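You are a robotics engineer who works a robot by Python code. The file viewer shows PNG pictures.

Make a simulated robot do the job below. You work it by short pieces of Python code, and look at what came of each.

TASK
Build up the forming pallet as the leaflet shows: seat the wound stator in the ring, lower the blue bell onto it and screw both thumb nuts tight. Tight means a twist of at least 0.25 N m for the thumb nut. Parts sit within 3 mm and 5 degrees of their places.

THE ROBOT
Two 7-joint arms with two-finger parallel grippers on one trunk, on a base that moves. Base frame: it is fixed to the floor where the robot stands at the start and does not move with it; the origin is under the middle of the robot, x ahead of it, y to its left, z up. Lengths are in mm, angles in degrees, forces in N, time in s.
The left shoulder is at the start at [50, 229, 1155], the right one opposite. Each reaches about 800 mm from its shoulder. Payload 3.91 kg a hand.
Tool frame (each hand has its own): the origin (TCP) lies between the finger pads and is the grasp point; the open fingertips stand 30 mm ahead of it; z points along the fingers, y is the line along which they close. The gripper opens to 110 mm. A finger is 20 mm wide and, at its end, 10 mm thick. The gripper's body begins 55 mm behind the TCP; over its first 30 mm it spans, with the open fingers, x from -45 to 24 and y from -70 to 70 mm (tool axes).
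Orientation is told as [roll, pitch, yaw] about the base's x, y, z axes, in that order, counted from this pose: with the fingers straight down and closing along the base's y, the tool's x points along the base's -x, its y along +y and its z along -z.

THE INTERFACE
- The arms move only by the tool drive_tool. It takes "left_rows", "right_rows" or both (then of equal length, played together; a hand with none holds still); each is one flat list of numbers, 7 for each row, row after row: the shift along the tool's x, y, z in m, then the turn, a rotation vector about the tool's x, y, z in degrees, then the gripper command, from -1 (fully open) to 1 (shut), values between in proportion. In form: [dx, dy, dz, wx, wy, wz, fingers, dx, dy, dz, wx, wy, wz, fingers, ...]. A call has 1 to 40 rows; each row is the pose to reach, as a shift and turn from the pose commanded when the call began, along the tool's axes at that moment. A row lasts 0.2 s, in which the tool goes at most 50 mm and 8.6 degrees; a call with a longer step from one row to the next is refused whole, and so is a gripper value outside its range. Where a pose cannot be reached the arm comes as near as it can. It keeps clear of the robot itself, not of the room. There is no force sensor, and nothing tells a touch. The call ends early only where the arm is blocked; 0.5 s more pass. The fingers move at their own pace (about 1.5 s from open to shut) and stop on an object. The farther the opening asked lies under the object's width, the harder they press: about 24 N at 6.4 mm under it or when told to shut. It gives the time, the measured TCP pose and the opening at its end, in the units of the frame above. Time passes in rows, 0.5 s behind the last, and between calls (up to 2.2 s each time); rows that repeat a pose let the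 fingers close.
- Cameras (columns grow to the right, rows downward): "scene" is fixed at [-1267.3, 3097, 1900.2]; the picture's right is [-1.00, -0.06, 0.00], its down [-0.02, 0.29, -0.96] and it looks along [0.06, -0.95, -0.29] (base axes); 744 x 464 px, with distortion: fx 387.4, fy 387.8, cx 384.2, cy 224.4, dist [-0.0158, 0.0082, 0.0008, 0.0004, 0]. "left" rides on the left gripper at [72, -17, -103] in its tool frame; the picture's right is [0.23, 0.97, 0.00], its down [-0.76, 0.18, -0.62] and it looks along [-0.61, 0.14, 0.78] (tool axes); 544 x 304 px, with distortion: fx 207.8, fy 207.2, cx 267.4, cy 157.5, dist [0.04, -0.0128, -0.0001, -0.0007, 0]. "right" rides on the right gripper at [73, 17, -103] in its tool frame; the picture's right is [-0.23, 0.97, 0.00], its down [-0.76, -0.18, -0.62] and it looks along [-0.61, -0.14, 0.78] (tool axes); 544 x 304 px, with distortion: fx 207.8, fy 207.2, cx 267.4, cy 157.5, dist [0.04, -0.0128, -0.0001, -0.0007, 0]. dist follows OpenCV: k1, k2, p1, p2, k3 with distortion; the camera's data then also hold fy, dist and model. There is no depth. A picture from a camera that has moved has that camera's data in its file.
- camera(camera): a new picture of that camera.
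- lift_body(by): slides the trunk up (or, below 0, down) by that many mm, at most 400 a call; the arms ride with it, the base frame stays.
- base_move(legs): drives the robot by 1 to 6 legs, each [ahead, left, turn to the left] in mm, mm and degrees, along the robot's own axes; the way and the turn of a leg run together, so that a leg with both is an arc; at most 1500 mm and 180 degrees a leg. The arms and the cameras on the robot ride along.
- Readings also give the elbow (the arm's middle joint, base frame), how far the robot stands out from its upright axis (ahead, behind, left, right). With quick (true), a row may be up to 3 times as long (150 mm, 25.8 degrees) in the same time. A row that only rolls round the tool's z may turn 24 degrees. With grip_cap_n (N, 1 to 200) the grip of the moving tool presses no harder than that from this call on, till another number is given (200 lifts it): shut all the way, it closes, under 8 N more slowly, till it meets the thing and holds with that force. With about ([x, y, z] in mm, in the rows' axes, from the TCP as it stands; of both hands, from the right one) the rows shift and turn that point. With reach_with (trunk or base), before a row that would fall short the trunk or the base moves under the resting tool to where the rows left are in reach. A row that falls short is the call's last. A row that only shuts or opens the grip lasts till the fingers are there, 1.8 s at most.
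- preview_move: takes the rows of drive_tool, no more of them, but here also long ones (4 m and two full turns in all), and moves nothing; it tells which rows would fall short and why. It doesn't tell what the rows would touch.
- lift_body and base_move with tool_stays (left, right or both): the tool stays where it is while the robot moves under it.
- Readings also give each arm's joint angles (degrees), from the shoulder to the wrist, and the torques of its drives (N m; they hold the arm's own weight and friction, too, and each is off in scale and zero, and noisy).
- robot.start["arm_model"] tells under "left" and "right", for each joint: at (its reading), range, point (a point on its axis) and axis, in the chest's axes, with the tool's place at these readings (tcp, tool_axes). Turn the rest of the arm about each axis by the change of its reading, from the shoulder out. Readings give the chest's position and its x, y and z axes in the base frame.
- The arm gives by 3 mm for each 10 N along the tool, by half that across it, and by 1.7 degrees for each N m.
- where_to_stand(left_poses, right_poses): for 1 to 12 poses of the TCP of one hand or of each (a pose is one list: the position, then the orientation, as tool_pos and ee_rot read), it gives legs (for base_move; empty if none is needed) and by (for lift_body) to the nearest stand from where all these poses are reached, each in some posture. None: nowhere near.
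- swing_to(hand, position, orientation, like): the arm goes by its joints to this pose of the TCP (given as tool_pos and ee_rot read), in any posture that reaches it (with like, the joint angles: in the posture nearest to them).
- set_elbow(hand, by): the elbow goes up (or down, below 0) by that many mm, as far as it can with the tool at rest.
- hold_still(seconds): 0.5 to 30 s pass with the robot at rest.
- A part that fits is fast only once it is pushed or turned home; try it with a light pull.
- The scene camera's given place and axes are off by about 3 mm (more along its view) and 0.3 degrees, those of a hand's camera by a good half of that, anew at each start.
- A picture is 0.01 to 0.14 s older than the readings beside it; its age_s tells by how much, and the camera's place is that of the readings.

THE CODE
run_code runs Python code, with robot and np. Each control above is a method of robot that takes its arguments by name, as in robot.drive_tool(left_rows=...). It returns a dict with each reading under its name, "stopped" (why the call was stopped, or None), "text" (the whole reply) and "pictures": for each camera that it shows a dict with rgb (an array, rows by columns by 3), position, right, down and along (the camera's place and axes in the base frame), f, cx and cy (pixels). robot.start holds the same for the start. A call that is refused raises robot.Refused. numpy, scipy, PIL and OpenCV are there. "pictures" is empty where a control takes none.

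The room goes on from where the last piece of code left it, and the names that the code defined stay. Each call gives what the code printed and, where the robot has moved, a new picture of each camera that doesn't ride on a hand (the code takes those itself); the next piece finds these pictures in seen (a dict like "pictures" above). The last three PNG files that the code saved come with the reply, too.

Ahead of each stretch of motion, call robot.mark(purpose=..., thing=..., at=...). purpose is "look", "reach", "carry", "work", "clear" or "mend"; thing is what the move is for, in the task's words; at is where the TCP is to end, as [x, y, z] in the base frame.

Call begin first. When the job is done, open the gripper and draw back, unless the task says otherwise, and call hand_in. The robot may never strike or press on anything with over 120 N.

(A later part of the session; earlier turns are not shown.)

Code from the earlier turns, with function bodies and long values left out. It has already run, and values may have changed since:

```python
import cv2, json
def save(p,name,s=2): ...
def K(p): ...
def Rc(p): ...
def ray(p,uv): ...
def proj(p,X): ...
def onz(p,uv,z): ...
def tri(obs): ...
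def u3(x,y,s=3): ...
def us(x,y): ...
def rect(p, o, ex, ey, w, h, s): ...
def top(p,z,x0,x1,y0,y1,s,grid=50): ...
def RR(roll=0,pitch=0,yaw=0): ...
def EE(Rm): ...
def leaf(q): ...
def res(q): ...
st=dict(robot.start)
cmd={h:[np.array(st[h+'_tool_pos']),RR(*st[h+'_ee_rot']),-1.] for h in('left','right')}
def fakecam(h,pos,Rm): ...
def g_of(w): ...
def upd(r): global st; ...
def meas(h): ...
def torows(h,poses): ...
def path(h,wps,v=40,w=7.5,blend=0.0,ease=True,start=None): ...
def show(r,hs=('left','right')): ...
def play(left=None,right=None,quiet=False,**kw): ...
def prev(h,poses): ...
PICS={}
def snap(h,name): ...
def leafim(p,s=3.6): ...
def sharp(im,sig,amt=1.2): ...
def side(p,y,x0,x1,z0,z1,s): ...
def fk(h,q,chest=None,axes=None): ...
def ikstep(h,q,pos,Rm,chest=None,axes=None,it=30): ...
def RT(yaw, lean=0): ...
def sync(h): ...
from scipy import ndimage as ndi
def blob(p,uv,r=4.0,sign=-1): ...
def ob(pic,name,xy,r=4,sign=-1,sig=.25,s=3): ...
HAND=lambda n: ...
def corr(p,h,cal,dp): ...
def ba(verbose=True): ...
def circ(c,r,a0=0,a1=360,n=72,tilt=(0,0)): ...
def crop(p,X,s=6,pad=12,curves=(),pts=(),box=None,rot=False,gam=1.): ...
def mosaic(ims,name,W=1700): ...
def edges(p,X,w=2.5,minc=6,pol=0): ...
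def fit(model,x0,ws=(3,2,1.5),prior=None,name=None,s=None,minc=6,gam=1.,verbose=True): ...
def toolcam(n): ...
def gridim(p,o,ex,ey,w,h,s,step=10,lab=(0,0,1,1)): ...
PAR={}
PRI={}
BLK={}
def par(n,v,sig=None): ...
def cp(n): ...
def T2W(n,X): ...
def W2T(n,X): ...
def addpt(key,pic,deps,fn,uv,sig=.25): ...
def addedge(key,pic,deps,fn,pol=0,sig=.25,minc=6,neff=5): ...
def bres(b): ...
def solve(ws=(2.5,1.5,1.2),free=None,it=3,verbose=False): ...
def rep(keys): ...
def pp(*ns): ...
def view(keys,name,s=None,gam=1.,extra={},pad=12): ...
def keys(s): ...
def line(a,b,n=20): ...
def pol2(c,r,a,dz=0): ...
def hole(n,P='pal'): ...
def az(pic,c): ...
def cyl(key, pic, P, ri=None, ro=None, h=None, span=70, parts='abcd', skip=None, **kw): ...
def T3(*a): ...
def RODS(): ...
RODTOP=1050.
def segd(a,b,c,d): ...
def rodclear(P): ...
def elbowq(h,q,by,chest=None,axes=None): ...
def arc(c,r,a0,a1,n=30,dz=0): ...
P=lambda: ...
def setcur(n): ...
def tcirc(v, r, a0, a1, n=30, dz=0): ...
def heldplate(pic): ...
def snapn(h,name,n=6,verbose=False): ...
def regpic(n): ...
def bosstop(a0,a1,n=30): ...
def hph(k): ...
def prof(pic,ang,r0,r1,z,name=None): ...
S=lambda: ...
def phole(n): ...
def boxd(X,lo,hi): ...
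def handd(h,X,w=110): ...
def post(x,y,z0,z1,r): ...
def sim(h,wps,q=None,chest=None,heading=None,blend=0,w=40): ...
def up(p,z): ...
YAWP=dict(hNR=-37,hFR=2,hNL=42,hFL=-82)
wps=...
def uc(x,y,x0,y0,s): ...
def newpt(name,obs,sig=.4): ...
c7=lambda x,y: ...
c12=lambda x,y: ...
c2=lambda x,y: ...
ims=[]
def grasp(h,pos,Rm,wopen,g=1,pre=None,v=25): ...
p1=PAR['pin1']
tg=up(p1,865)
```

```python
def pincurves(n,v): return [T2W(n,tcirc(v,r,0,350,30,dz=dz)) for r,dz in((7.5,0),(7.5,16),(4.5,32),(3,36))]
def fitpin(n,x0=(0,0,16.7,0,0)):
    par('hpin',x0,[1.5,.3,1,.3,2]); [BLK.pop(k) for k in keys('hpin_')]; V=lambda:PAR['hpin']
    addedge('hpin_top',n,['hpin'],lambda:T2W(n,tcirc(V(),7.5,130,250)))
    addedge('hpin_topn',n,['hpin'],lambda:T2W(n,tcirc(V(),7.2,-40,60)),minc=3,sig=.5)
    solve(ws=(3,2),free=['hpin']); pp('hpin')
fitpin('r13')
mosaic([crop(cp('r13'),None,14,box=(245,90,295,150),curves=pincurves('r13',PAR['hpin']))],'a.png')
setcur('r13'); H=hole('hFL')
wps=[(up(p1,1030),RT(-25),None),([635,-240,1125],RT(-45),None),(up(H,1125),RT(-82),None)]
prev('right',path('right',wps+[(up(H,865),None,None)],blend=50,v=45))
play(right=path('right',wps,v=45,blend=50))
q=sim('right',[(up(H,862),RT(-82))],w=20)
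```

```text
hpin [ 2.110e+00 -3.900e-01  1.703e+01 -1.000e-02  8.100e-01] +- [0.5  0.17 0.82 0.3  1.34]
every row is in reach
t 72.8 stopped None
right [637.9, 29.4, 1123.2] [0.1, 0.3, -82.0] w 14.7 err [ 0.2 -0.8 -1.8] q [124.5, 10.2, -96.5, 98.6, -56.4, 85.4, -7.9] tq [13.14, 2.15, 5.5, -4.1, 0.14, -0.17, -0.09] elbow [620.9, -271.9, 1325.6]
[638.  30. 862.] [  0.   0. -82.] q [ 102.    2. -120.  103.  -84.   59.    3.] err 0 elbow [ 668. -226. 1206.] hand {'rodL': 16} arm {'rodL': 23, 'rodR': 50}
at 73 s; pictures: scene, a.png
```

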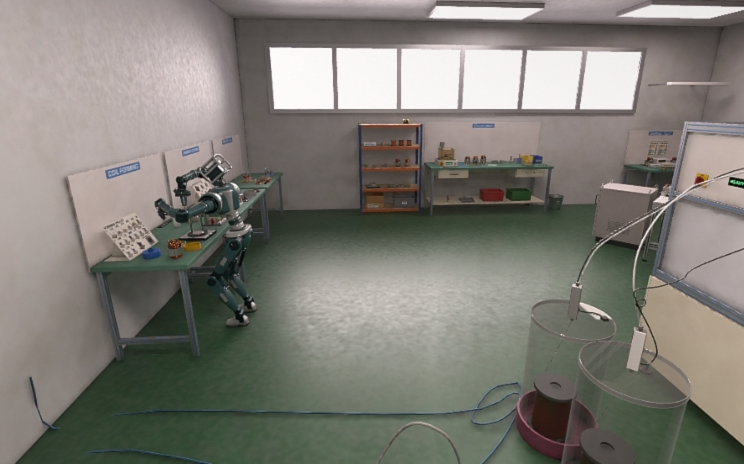

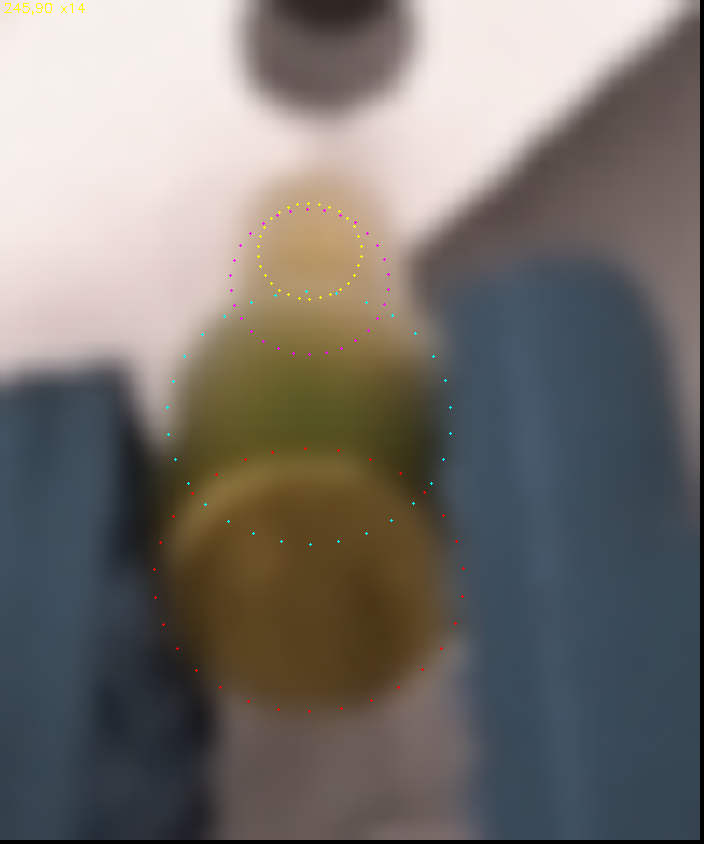

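```python
Rk=RT(-82); off=Rk@np.array([2,-.2,0]); Hm=(hole('hFL')+phole('hFL'))/2
sync('right')
play(right=path('right',[(up(Hm-off,896),Rk,None)],v=40))
def both(i):
    snapn('right','r%d'%i); snapn('left','l%d'%i); print(cp('r%d'%i)['tcp'].round(1),EE(cp('r%d'%i)['Rt']).round(2))
    return 'r%d'%i,'l%d'%i
def lefthold(n):
    # the left hand rests: its picture is tied to the pallet by the holes' places seen before
    a=PICS[n]['rgb'][:110,120:300].mean(2).astype(np.float32); b=PICS['l11']['rgb'][:110,120:300].mean(2).astype(np.float32)
    m=np.zeros_like(a,bool); m[:12,:]=1; m[:60,150:]=1; m[:40,:25]=1
    wm=np.eye(2,3,dtype=np.float32); cc,wm=cv2.findTransformECC(b,a,wm,cv2.MOTION_TRANSLATION,(3,50,1e-5),m.astype(np.uint8),1)
    for k in('hNL','hFL','hNR'): addpt('pal_%s_%s'%(k,n),n,['pal'],lambda k=k:hole(k),BLK['pal_%s_l8'%k]['uv']+wm[:,2],.25)
    print('left picture shift',wm[:,2].round(2))
r_,l_=both(14); lefthold(l_); solve(ws=(1.5,),free=['dp_'+l_])
cv=pincurves(r_,[2,-.2,17,0,0])+[circ(phole('hFL'),5.1,n=30)]
mosaic([crop(cp(r_),None,4,box=(130,20,400,200),curves=cv[-1:]),crop(cp(r_),np.vstack(cv),12,pad=6,curves=cv,gam=.7),crop(cp(l_),np.vstack(cv),14,pad=8,curves=cv,rot=True)],'a.png',1800)
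```

```text
t 74.7 stopped None
right [638.2, 28.2, 898.3] [0.0, 0.1, -82.1] w 14.7 err [-0.3 -0.2  2.3] q [105.7, 3.7, -117.0, 105.0, -80.1, 61.6, 2.1] tq [15.26, 1.54, 5.66, -1.45, 0.14, -0.02, -0.11] elbow [664.7, -236.7, 1231.7]
[638.3  28.5 898.6] [-5.000e-02  0.000e+00 -8.204e+01]
left picture shift [-0.07  0.15]
at 75 s; pictures: scene, a.png
```

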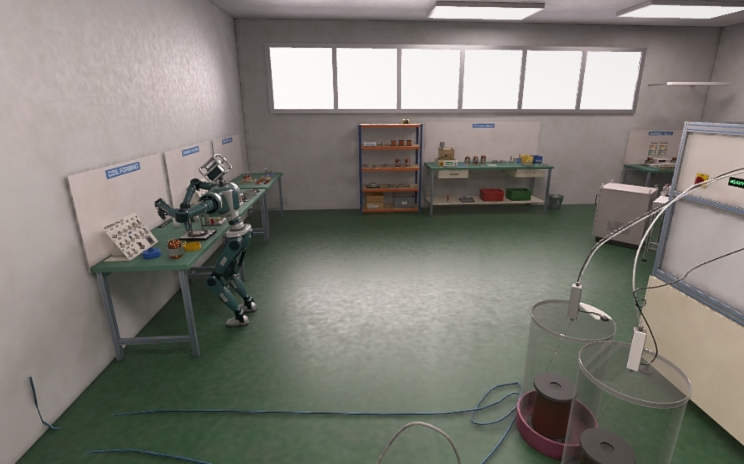

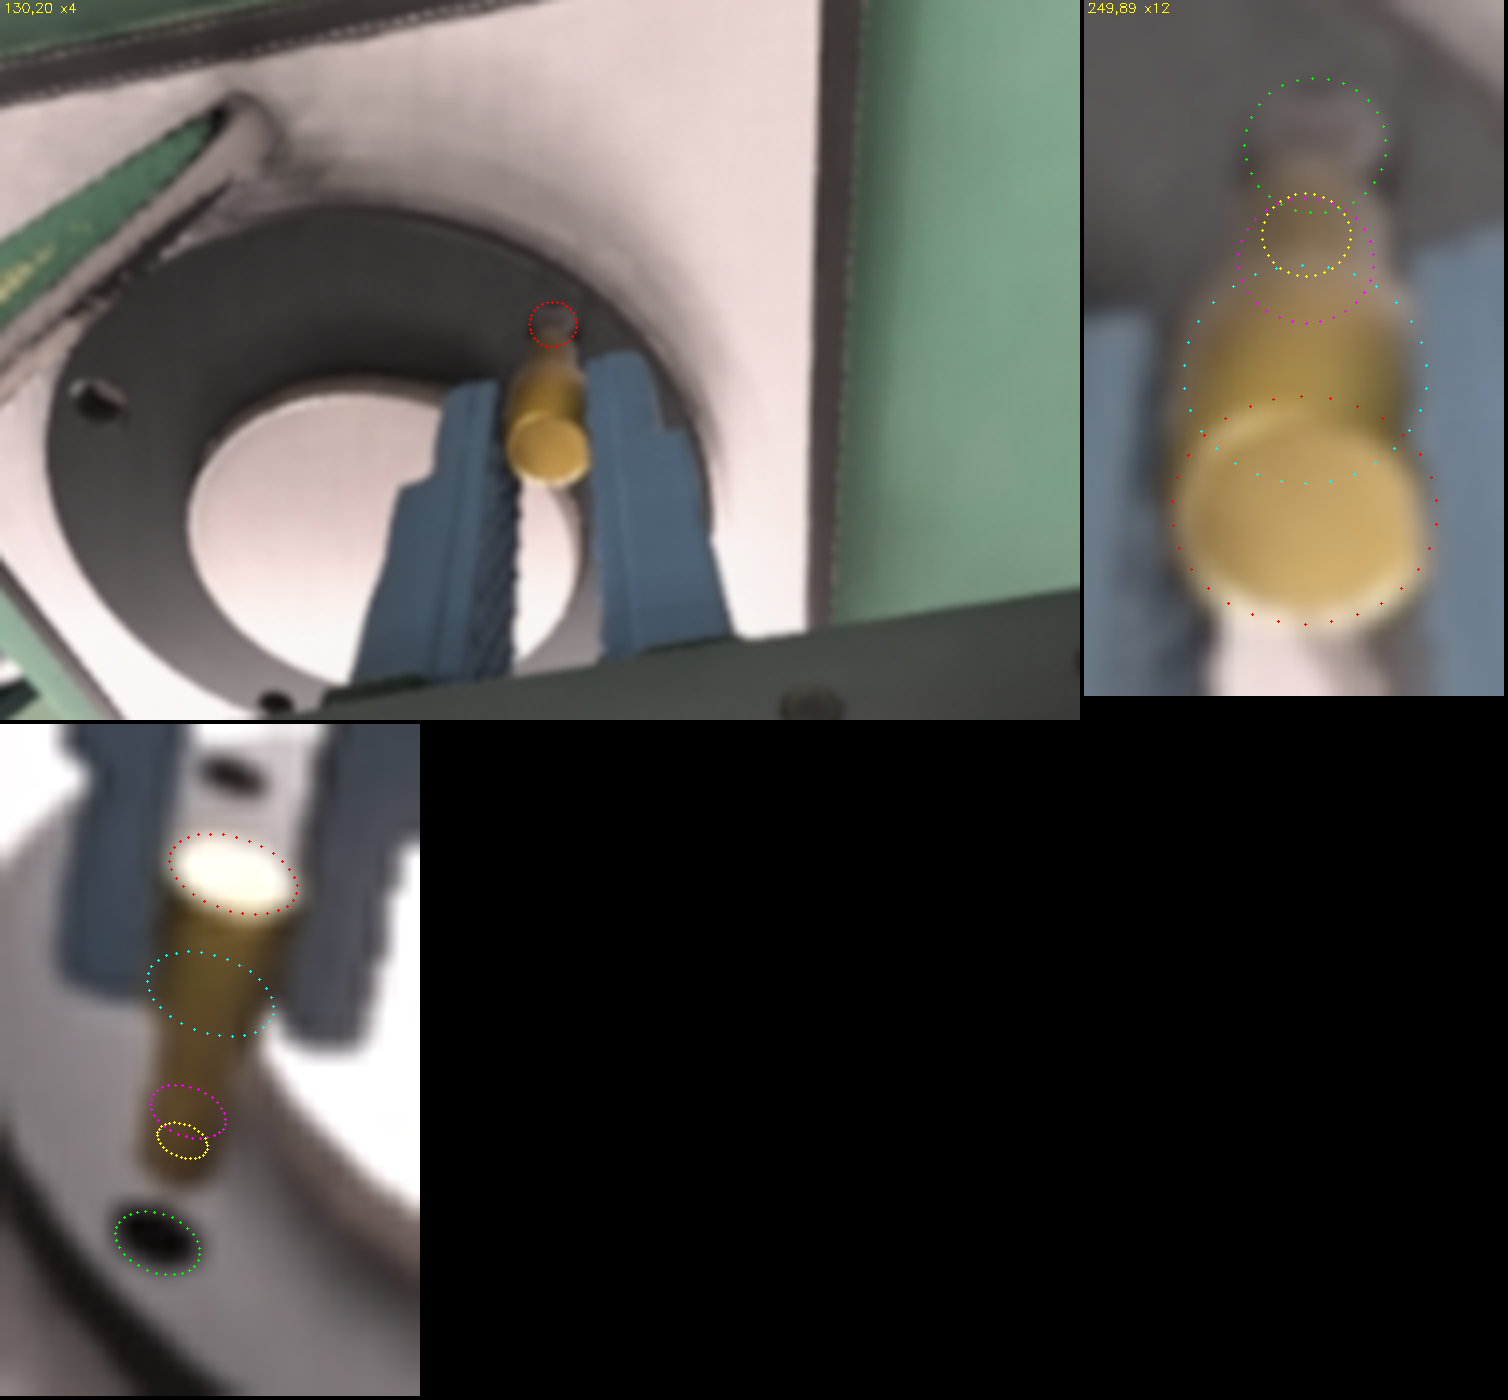

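```python
def visible(n,X,w,extra=None):
    # drop points hidden by the own gripper (fingers, body)
    q=cp(n); Xt=W2T(n,X); o=W2T(n,q['position'])[0]; ok=np.ones(len(X),bool)
    for t in np.linspace(.02,1,120):
        Y=o+(Xt-o)*t
        d=np.minimum.reduce([boxd(Y,[-45,-72,-110],[23,72,-52]),boxd(Y,[-10,w/2,-55],[10,w/2+10,30]),boxd(Y,[-10,-w/2-10,-55],[10,-w/2,30]),boxd(Y,[-10,w/2,-55],[10,w/2+15,2]),boxd(Y,[-10,-w/2-15,-55],[10,-w/2,2])])
        ok&=d>2
        if extra is not None: ok&=extra(Y)>1.5
        Yw=q['position']+(X-q['position'])*t
        for r_ in RODS(): ok&=~((np.hypot(Yw[:,0]-r_[0],Yw[:,1]-r_[1])<8)&(Yw[:,2]<RODTOP+3))
    u=proj(q,X); return ok&(u[:,0]>3)&(u[:,0]<540)&(u[:,1]>3)&(u[:,1]<300)&(((X-q['position'])@q['along'])>20)
def addarc(key,n,deps,fn,angs,w,extra=None,**kw):
    angs=np.array(angs,float); ok=visible(n,fn(angs),w,extra); lab,m=ndi.label(ok)
    for j in range(1,m+1):
        a=angs[lab==j]
        if len(a)>=4: addedge('%s%d_%s'%(key,j,n),n,deps,lambda a=a:fn(a),neff=max(1,min(5,len(a)/4)),**kw)
def ringpts(c,r,a,dz=0): a=np.radians(a); return np.array(c[:3])+np.c_[r*np.cos(a),r*np.sin(a),0*a+dz]
def pinx(Y): return boxd(Y,[-9,-9,10],[12,9,60])
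def tieplate(n,w,extra=None,boss=True):
    a=az(n,PAR['pal'])
    addarc('ps_o',n,['ps','plate'],lambda t:ringpts(S(),P()[4],t),a+180+np.arange(-105,106,3),w,extra)
    addarc('ps_n',n,['ps','plate'],lambda t:ringpts(S(),P()[4],t,-7.9),a+np.arange(-45,46,3),w,extra,sig=.5) if np.hypot(*(cp(n)['position']-S()[:3])[:2])>110 else None
    if boss: addarc('boss_',n,['pal','boss'],lambda t:ringpts(PAR['pal'],PAR['boss'][0],t,PAR['boss'][1]),a+180+np.arange(-100,101,4),w,extra)
def pinmodel(r_,l_,x0=(2,-.2,17,0,0),side=True):
    par('hpin',x0,[1.5,.3,1,.3,2]); [BLK.pop(k) for k in keys('hpin_')]; V=lambda:PAR['hpin']
    def ta(n): d=W2T(r_,cp(n)['position'])[0]; return np.degrees(np.arctan2(d[1],d[0]))
    for n in (r_,l_) if side else (r_,):
        a=ta(n); dep=['hpin','pinl','dp_'+r_] if n!=r_ else ['hpin','pinl']
        addedge('hpin_top_'+n,n,dep,lambda a=a:T2W(r_,tcirc(V(),7.4,a+125,a+235)),sig=.3)
        addedge('hpin_tip_'+n,n,dep,lambda a=a:T2W(r_,tcirc(V(),PAR['pinl'][1],a-65,a+65,dz=PAR['pinl'][0])),sig=.3,minc=3)
        for sg in(-1,1):
            addedge('hpin_sh%d_%s'%(sg,n),n,dep,lambda a=a,sg=sg:T2W(r_,np.vstack([tcirc(V(),PAR['pinl'][2],a+sg*87,0,1,dz=d) for d in np.linspace(29,37,8)])),sig=.4,minc=3,neff=2)
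def pintip(r_): return T2W(r_,tcirc(PAR['hpin'],0,0,0,1,dz=PAR['pinl'][0]))[0]
par('pinl',[40,4,4.3],[3,.5,.5])
tieplate(r_,14.7,pinx); pinmodel(r_,l_)
addpt('ps_hFL_'+l_,l_,['ps'],lambda:phole('hFL'),blob(PICS[l_],proj(cp(l_),phole('hFL'))[0],4.5),.3)
solve(ws=(3,2,1.5)); pp('hpin','pinl','ps','pal','dp_'+r_); rep(keys('_'+r_)+keys('_'+l_))
print('tip - plate hole',(pintip(r_)-phole('hFL')).round(2),'tip - pallet hole',(pintip(r_)-hole('hFL')).round(2))
view(keys('hpin_'),'a.png',14,gam=.7,pad=8); view([k for k in keys('_'+r_)],'b.png',5,gam=.7)
```

```text
hpin [ 8.400e-01 -3.300e-01  1.769e+01  1.000e-02 -3.400e-01] +- [0.53 0.17 0.64 0.24 0.79]
pinl [42.99  3.95  5.09] +- [0.59 0.35 0.16]
ps [590.67 -26.01 831.7    4.88  73.76] +- [0.3  0.32 0.52 0.14 0.17]
pal [590.2  -26.36 822.1    4.87  73.85] +- [0.29 0.3  0.5  0.08 0.1 ]
dp_r14 [-0.18  0.26 -0.07  0.09 -0.03 -0.07] +- [0.31 0.36 0.37 0.1  0.1  0.11]
ps_o1_r14 n24 0.11/0.11; ps_n1_r14 n25 0.01/0.11; boss_1_r14 n20 -0.18/0.18; boss_2_r14 n5 -0.40/0.40; hpin_top_r14 n26 -0.06/0.24; hpin_tip_r14 n28 -0.01/0.12; hpin_sh-1_r14 n7 -0.19/0.44; hpin_sh1_r14 n8 0.22/0.22; pal_hNL_l14 n2 -0.02/0.03; pal_hFL_l14 n2 0.04/0.04; pal_hNR_l14 n2 0.05/0.09; hpin_top_l14 n30 0.03/0.06; hpin_tip_l14 n26 0.00/0.39; hpin_sh-1_l14 n8 0.29/0.29; hpin_sh1_l14 n8 -0.00/0.06; ps_hFL_l14 n2 -0.33/0.33
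tip - plate hole [-0.45 -0.78  6.4 ] tip - pallet hole [-0.05 -0.48 16.  ]
at 75 s; pictures: a.png, b.png
```

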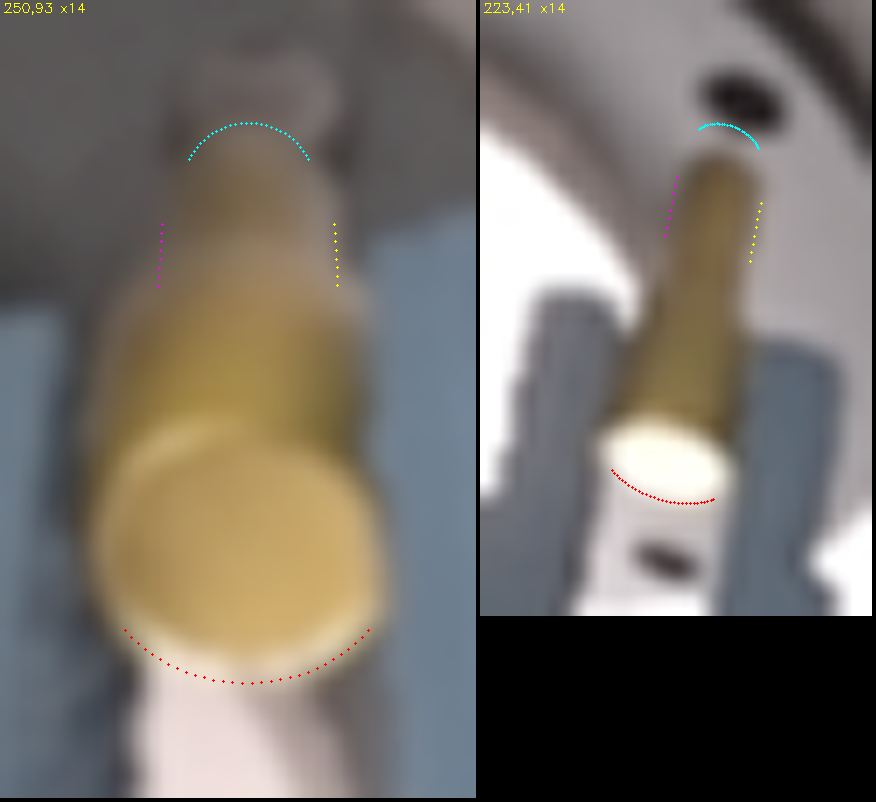

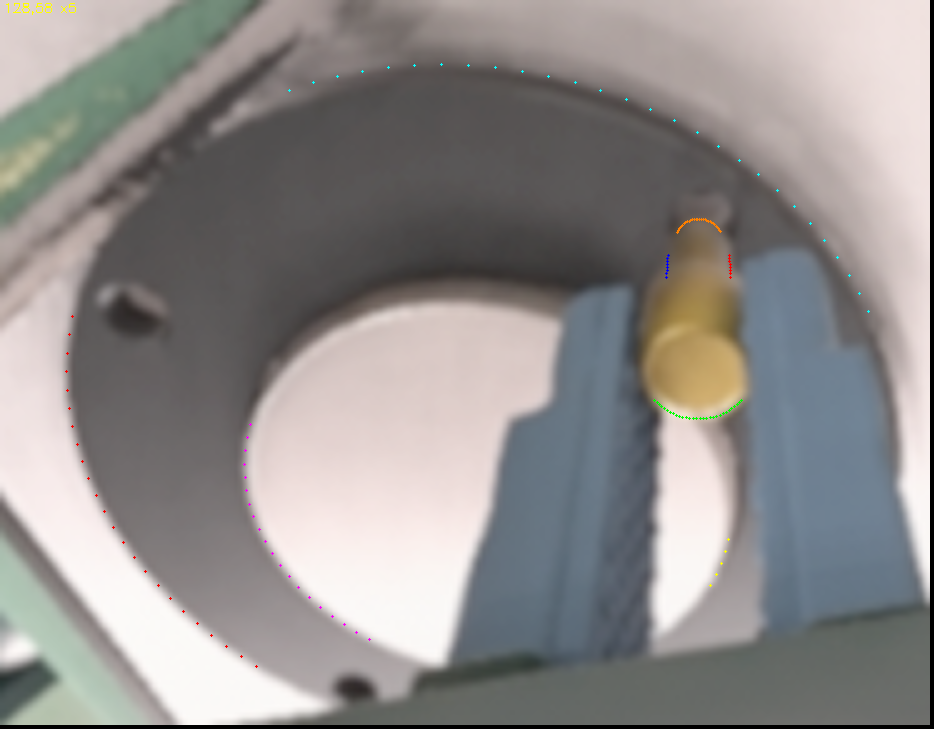

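```python
par('pinl',[40,4,4.6],[3,.5,.5]); pinmodel(r_,l_,(1.2,-.3,17.3,0,0))
solve(ws=(1.2,1.,1.)); pp('hpin','pinl','dp_'+r_); rep(keys('hpin_'))
print('tip - plate hole',(pintip(r_)-phole('hFL')).round(2),'tip - pallet hole',(pintip(r_)-hole('hFL')).round(2))
view(keys('hpin_'),'a.png',14,gam=.7,pad=8)
```

```text
hpin [ 0.71 -0.27 17.52 -0.3   2.18] +- [0.52 0.17 0.64 0.25 0.84]
pinl [38.31  4.36  5.06] +- [0.52 0.34 0.15]
dp_r14 [-0.16  0.21 -0.04  0.1  -0.04 -0.07] +- [0.31 0.36 0.37 0.1  0.1  0.11]
hpin_top_r14 n19 -0.10/0.15; hpin_tip_r14 n29 -0.03/0.13; hpin_sh-1_r14 n5 -0.06/0.18; hpin_sh1_r14 n8 0.22/0.22; hpin_top_l14 n30 0.14/0.14; hpin_tip_l14 n30 0.01/0.11; hpin_sh-1_l14 n8 0.24/0.24; hpin_sh1_l14 n8 -0.13/0.13
tip - plate hole [-0.39  0.86 11.39] tip - pallet hole [1.000e-02 1.150e+00 2.103e+01]
at 75 s; pictures: a.png
```

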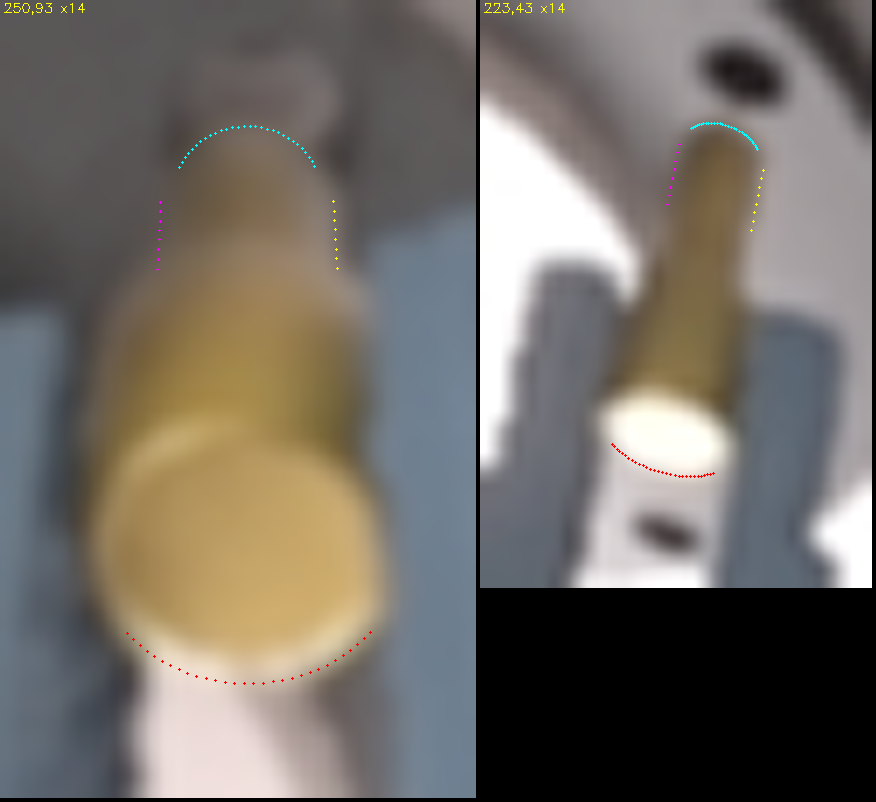

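```python
def mv(h,d,v=6,quiet=True,g=None,Rm=None):
    return play(**{h:path(h,[(cmd[h][0]+d,Rm,g)],v=v)},quiet=quiet)
def zerr(h): return st[h+'_tool_pos'][2]-cmd[h][0][2]
def brief(h): print(st['time'],st[h+'_tool_pos'],st[h+'_ee_rot'],'w',st[h+'_width'],'err',(np.array(st[h+'_tool_pos'])-cmd[h][0]).round(1),'tq',st[h+'_joint torques'])
setcur(r_)
robot.mark(purpose='work',thing='brass pin 1',at=list(up(hole('hFL'),864).round()))
c=cmd['right'][0]+[.3,-.6,0]
play(right=path('right',[(up(c,891),None,None),(up(c,882),None,None)],v=4),quiet=True); brief('right')
if zerr('right')<2.5:
    mv('right',[0,0,-8],v=4); brief('right')
    if zerr('right')<2.5:
        mv('right',[0,0,-12],v=4); brief('right')
r_,l_=both(15)
mosaic([crop(cp(r_),None,10,box=(235,75,305,155),gam=.7),crop(cp(l_),None,14,box=(215,30,260,85),rot=True)],'a.png',1800)
```

```text
76.1 [638.3, 28.2, 882.2] [0.0, 0.0, -82.0] w 14.7 err [-0.2 -0.3  0.2] tq [13.89, 1.68, 4.11, -0.9, 0.03, 0.22, -0.06]
77.0 [639.3, 27.7, 874.4] [-0.1, 0.0, -82.0] w 14.7 err [ 0.8 -0.8  0.4] tq [14.51, 1.9, 4.19, -2.34, -0.21, 0.31, -0.12]
78.0 [638.0, 28.3, 866.4] [-0.1, -0.1, -82.0] w 14.7 err [-0.5 -0.2  4.4] tq [10.19, 0.53, 1.37, -2.44, -0.53, 0.08, -0.06]
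[638.8  28.1 867. ] [ -0.14  -0.   -82.  ]
at 78 s; pictures: scene, a.png
```

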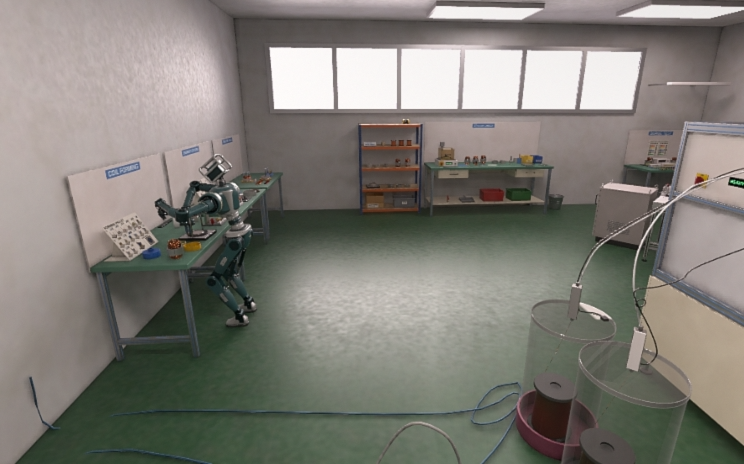

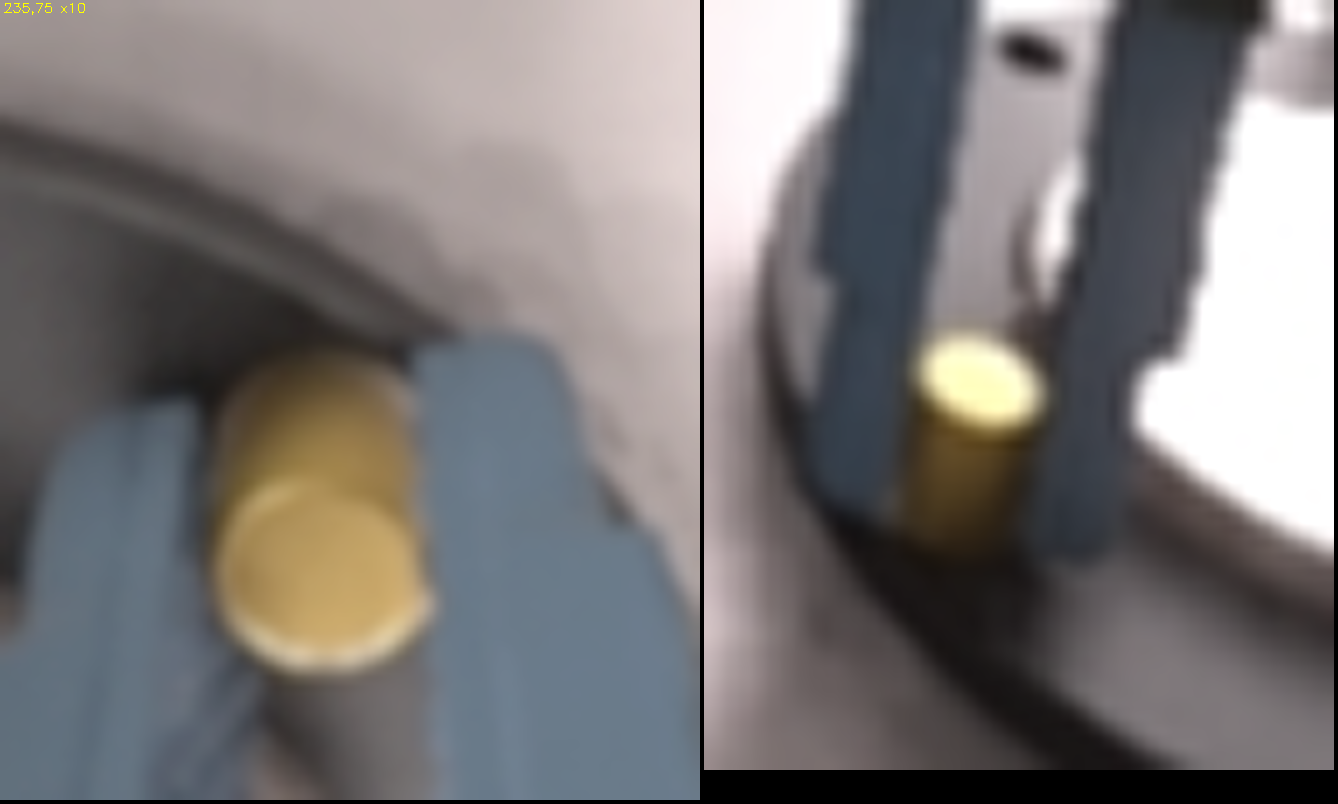

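```python
mv('right',[0,0,-4.5],v=3); brief('right')
z0=st['right_tool_pos'][2]
mv('right',[0,0,z0+3.5-cmd['right'][0][2]],v=4); brief('right')
r_,l_=both(16)
mosaic([crop(cp(r_),None,10,box=(235,75,305,155),gam=.7),crop(cp(l_),None,14,box=(215,30,260,85),rot=True)],'a.png',1800)
```

```text
78.7 [638.3, 29.0, 863.5] [0.0, 0.0, -82.0] w 15.0 err [-0.2  0.5  6. ] tq [8.75, 0.52, 0.23, -2.55, -0.66, -0.17, -0.08]
79.5 [638.4, 29.1, 863.5] [-0.2, 0.1, -82.0] w 14.5 err [-0.1  0.6 -3.5] tq [16.27, 2.26, 4.84, -1.73, -0.09, 0.56, -0.12]
[638.8  28.2 864.2] [ -0.24   0.16 -81.98]
at 80 s; pictures: scene, a.png
```

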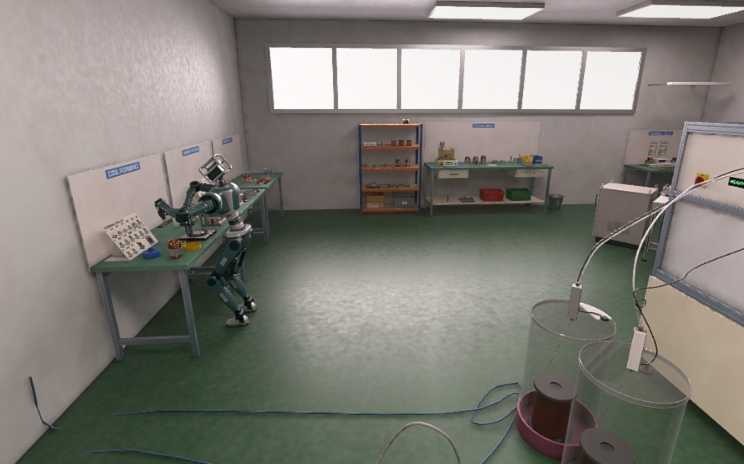

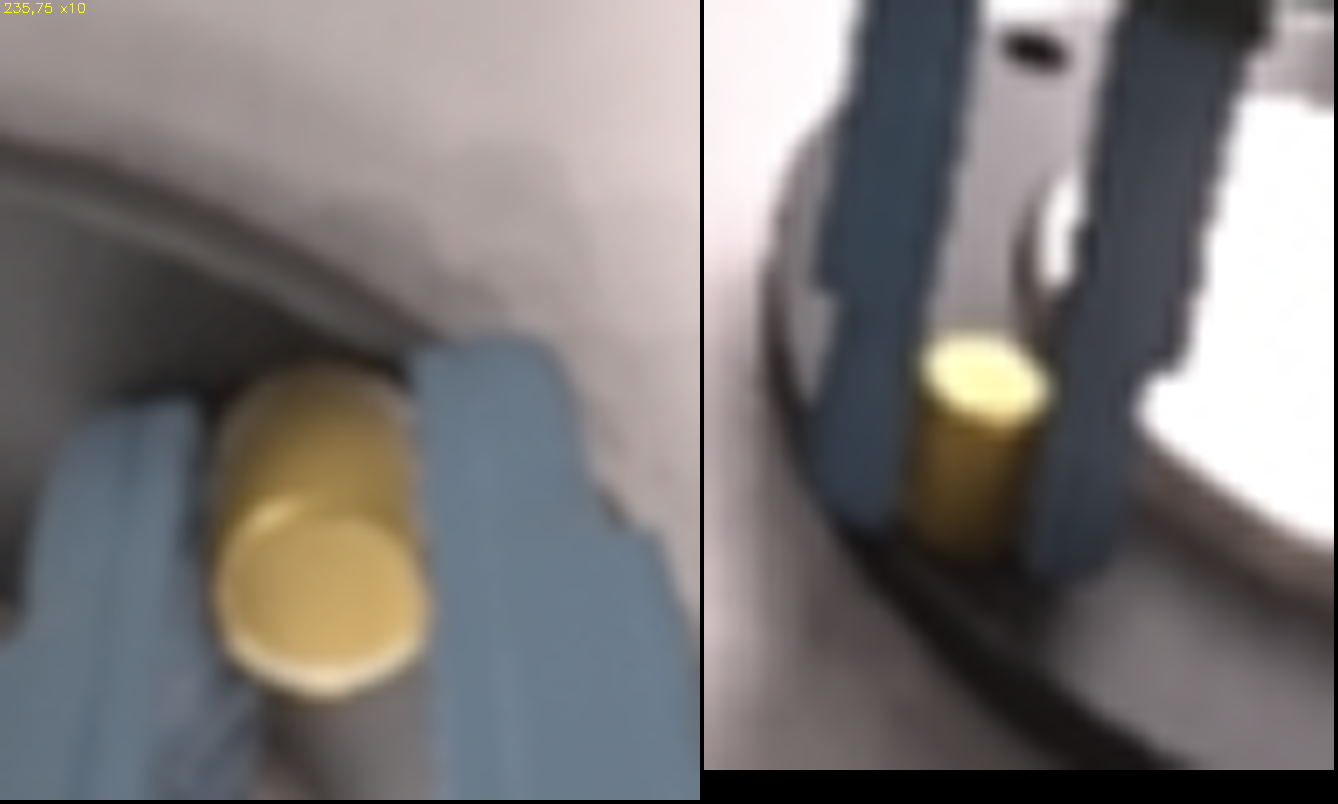

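```python
def fetchpin(i,n):
    p=PAR['pin%d'%i]; H=hole(n); sync('right'); c=cmd['right'][0].copy(); Rk=RT(EE(cmd['right'][1])[2]); y0=EE(Rk)[2]
    robot.mark(purpose='clear',thing='brass pin %d'%(i-1),at=list(up(c,1105).round()))
    play(right=[(c,cmd['right'][1],g_of(27))]+path('right',[(up(c,900),Rk,g_of(30))],v=30,start=[c,cmd['right'][1],g_of(27)]),quiet=True)
    return c,Rk,y0
def topin(i):
    p=PAR['pin%d'%i]; c=cmd['right'][0].copy(); Rk=cmd['right'][1]; y0=EE(Rk)[2]
    robot.mark(purpose='reach',thing='brass pin %d'%i,at=list(up(p,866).round()))
    W=[(up(c,1125),Rk,None),([625,-250,1125],RT((y0-22)/2),None),(up(p,1010),RT(-22),None),(up(p,885),RT(-22),None)]
    play(right=path('right',W,v=48,blend=45),quiet=True); brief('right'); sync('right')
    play(right=grasp('right',up(p,866.5),RT(-22),30,v=12),quiet=True); brief('right')
def carrypin(i,n):
    p=PAR['pin%d'%i]; H=hole(n); y=YAWP[n]
    robot.mark(purpose='carry',thing='brass pin %d'%i,at=list(up(H,866).round()))
    c=cmd['right'][0].copy()
    W=[(up(c,1030),RT(-22),None),([625,-250,1130],RT((y-22)/2),None),(up(H,1125),RT(y),None)]
    play(right=path('right',[(up(c,880),None,None)],v=15,ease=False)+path('right',W,v=48,blend=45,start=[up(c,880),cmd['right'][1],1.]),quiet=True); show(st,['right'])
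    sim('right',[(up(H,862),RT(y))],w=20)
fetchpin(2,'hFR'); r_,l_=both(17)
topin(2); carrypin(2,'hFR')
mosaic([crop(cp(r_),None,4,box=(130,20,400,200)),crop(cp(l_),None,8,box=(150,5,265,105),rot=True)],'a.png',2000)
```

```text
[639.9  27.4 902.3] [ 9.000e-02  4.000e-02 -8.206e+01]
85.2 [572.6, -427.5, 890.9] [-0.2, -0.3, -22.3] w 29.9 err [-0.2  0.3  5.9] tq [1.32, -2.98, 4.51, 1.58, 0.01, -0.15, -0.06]
87.0 [573.0, -427.7, 865.8] [0.4, -0.1, -21.7] w 14.6 err [ 0.2  0.1 -0.7] tq [1.25, -1.35, 4.49, 0.44, -0.29, 0.34, -0.12]
t 90.3 stopped None
right [645.7, -73.7, 1123.8] [0.3, -0.3, 2.1] w 14.6 err [-1.   0.3 -1.2] q [119.8, 29.5, -91.5, 112.3, -61.3, 92.2, -93.9] tq [12.48, -0.5, 5.34, -4.26, 0.12, -0.01, -0.11] elbow [618.8, -373.3, 1291.3]
[647. -74. 862.] [0. 0. 2.] q [  94.   26. -114.  117.  -97.   68.  -85.] err 0 elbow [ 660. -352. 1166.] hand {'rodR': 16} arm {'rodR': 7}
at 90 s; pictures: scene, a.png
```

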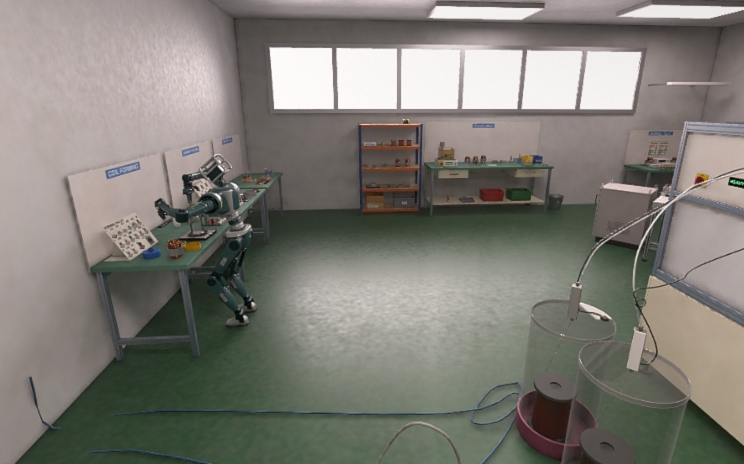

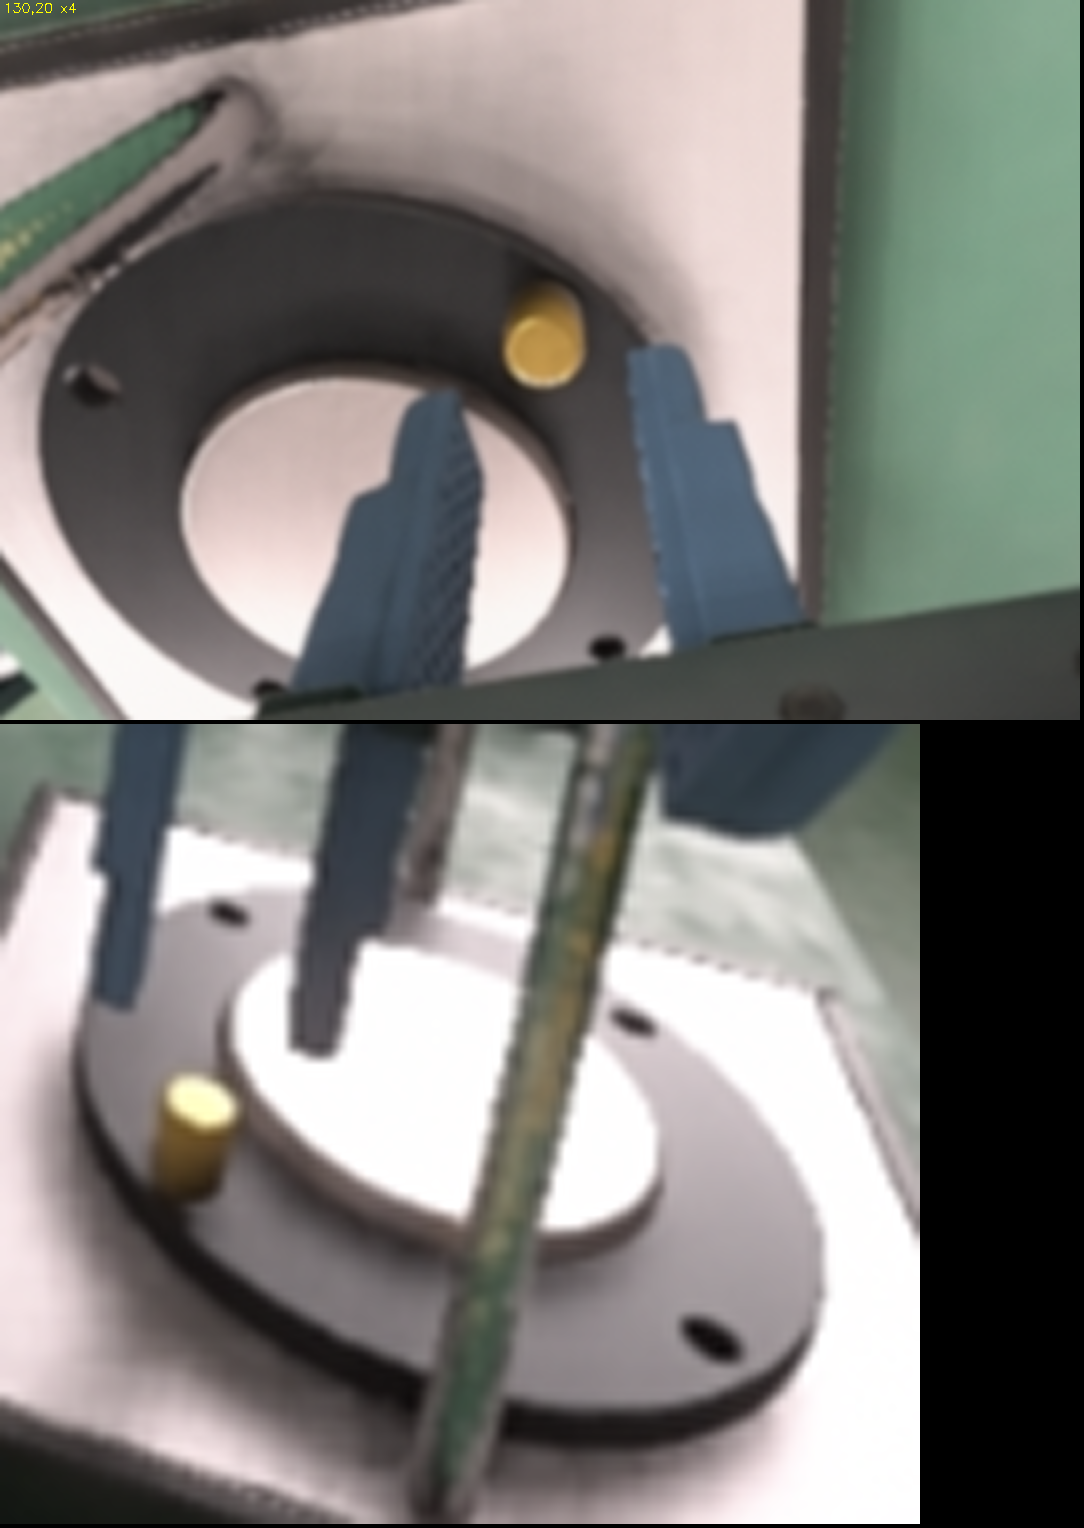

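```python
r=upd(robot.set_elbow(hand='right',by=60)); show(r,['right'])
sim('right',[(up(hole('hFR'),862),RT(2))],w=20)
CNT=[17]
def nxt(): CNT[0]+=1; return both(CNT[0])
def overhole(n):
    global r_,l_
    Rk=RT(YAWP[n]); off=Rk@np.array([1.5,-.2,0]); Hm=(hole(n)+phole(n))/2
    sync('right'); play(right=path('right',[(up(Hm-off,894),Rk,None)],v=42),quiet=True); brief('right')
    r_,l_=nxt(); lefthold(l_); tieplate(r_,14.7,pinx)
    solve(ws=(2.5,1.5),free=['dp_'+r_,'dp_'+l_])
    PRI['pinl']=(PAR['pinl'].copy(),np.array([.3,.1,.1]))
    pinmodel(r_,l_,(1.2,-.3,17.6,0,0),side=False)
    solve(ws=(3,2,1.2),free=['hpin']); pp('hpin','dp_'+r_); rep(keys('_'+r_))
    report(n)
def report(n):
    print('tip - plate hole',(pintip(r_)-phole(n)).round(2),'tip - pallet hole',(pintip(r_)-hole(n)).round(2))
    V=PAR['hpin']; cv=[T2W(r_,tcirc(V,7.4,0,350,30)),T2W(r_,tcirc(V,4.4,0,350,20,dz=PAR['pinl'][0])),circ(phole(n),5.1,n=24)]
    mosaic([crop(cp(r_),None,3,box=(130,20,400,200),curves=[BLK[k]['fn']() for k in keys('_'+r_)]),crop(cp(r_),np.vstack(cv),11,pad=6,curves=cv,gam=.7),crop(cp(l_),np.vstack(cv),14,pad=8,curves=cv,rot=True)],'a.png',1800)
overhole('hFR')
```

```text
t 91.4 stopped None
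right [647.8, -74.8, 1123.5] [0.1, -0.2, 1.9] w 14.6 err [ 1.1 -0.8 -1.5] q [136.1, 26.9, -109.6, 112.1, -50.9, 80.0, -102.5] tq [11.45, -0.13, 4.87, -4.75, 0.1, -0.16, -0.07] elbow [577.6, -363.9, 1354.1]
[647. -74. 862.] [0. 0. 2.] q [ 111.   15. -132.  117.  -86.   49.  -85.] err 0 elbow [ 656. -302. 1247.] hand {'rodR': 17} arm {'rodR': 13}
93.3 [646.4, -74.8, 891.8] [-0.1, 0.2, 2.1] w 14.6 err [-2.  -1.2 -2.2] tq [13.14, 0.3, 4.34, -1.42, 0.17, -0.17, -0.1]
[647.1 -74.5 892.4] [-0.09  0.27  2.12]
left picture shift [-0.06 -0.21]
hpin [ 1.52 -0.51 17.57  0.19  1.34] +- [0.59 0.17 0.82 0.24 0.49]
dp_r18 [-1.82 -0.85 -1.   -0.03 -0.06  0.03] +- [0.25 0.26 0.42 0.1  0.1  0.11]
ps_o1_r18 n29 -0.01/0.12; boss_1_r18 n31 0.12/0.12; hpin_top_r18 n29 -0.03/0.13; hpin_tip_r18 n21 -0.02/0.09; hpin_sh-1_r18 n8 0.04/0.14; hpin_sh1_r18 n2 -0.44/0.44
tip - plate hole [-3.83 -2.21  4.51] tip - pallet hole [-3.43 -1.79 14.16]
at 93 s; pictures: scene, a.png
```

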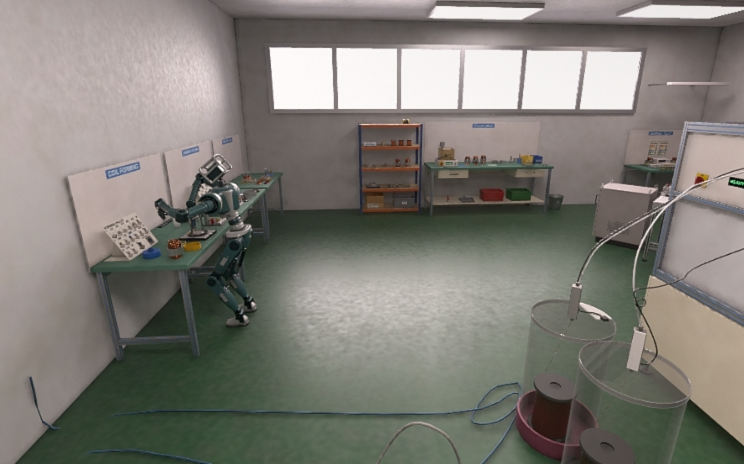

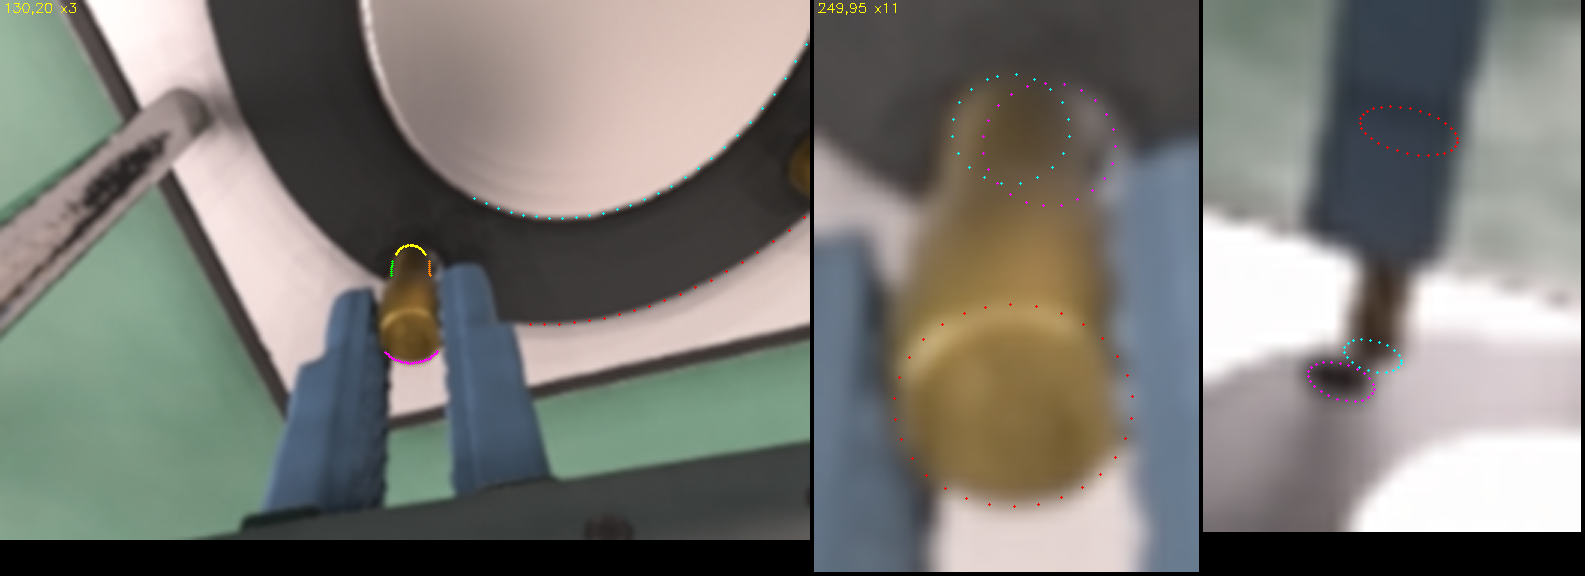

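```python
def correct(n,dz=-1.5):
    global r_,l_
    d=(hole(n)+phole(n))/2-pintip(r_); d[2]=dz
    setcur(r_); play(right=path('right',[(cmd['right'][0]+d,None,None)],v=3),quiet=True); brief('right')
    r_,l_=nxt(); lefthold(l_); tieplate(r_,14.7,pinx)
    solve(ws=(3,1.5),free=['dp_'+r_,'dp_'+l_]); pp('dp_'+r_); report(n)
correct('hFR')
```

```text
94.2 [648.3, -72.1, 891.1] [0.0, 0.4, 1.9] w 14.6 err [-1.3  0.9  0.6] tq [13.47, 0.87, 4.61, -1.85, 0.19, -0.01, -0.12]
[648.9 -72.3 892.3] [-0.03  0.42  1.97]
left picture shift [-0.1   0.16]
dp_r19 [-0.63 -0.82 -1.59 -0.03 -0.04 -0.04] +- [0.24 0.26 0.43 0.1  0.1  0.11]
tip - plate hole [-1.06 -0.45  4.5 ] tip - pallet hole [-0.65 -0.03 14.14]
at 94 s; pictures: scene, a.png
```

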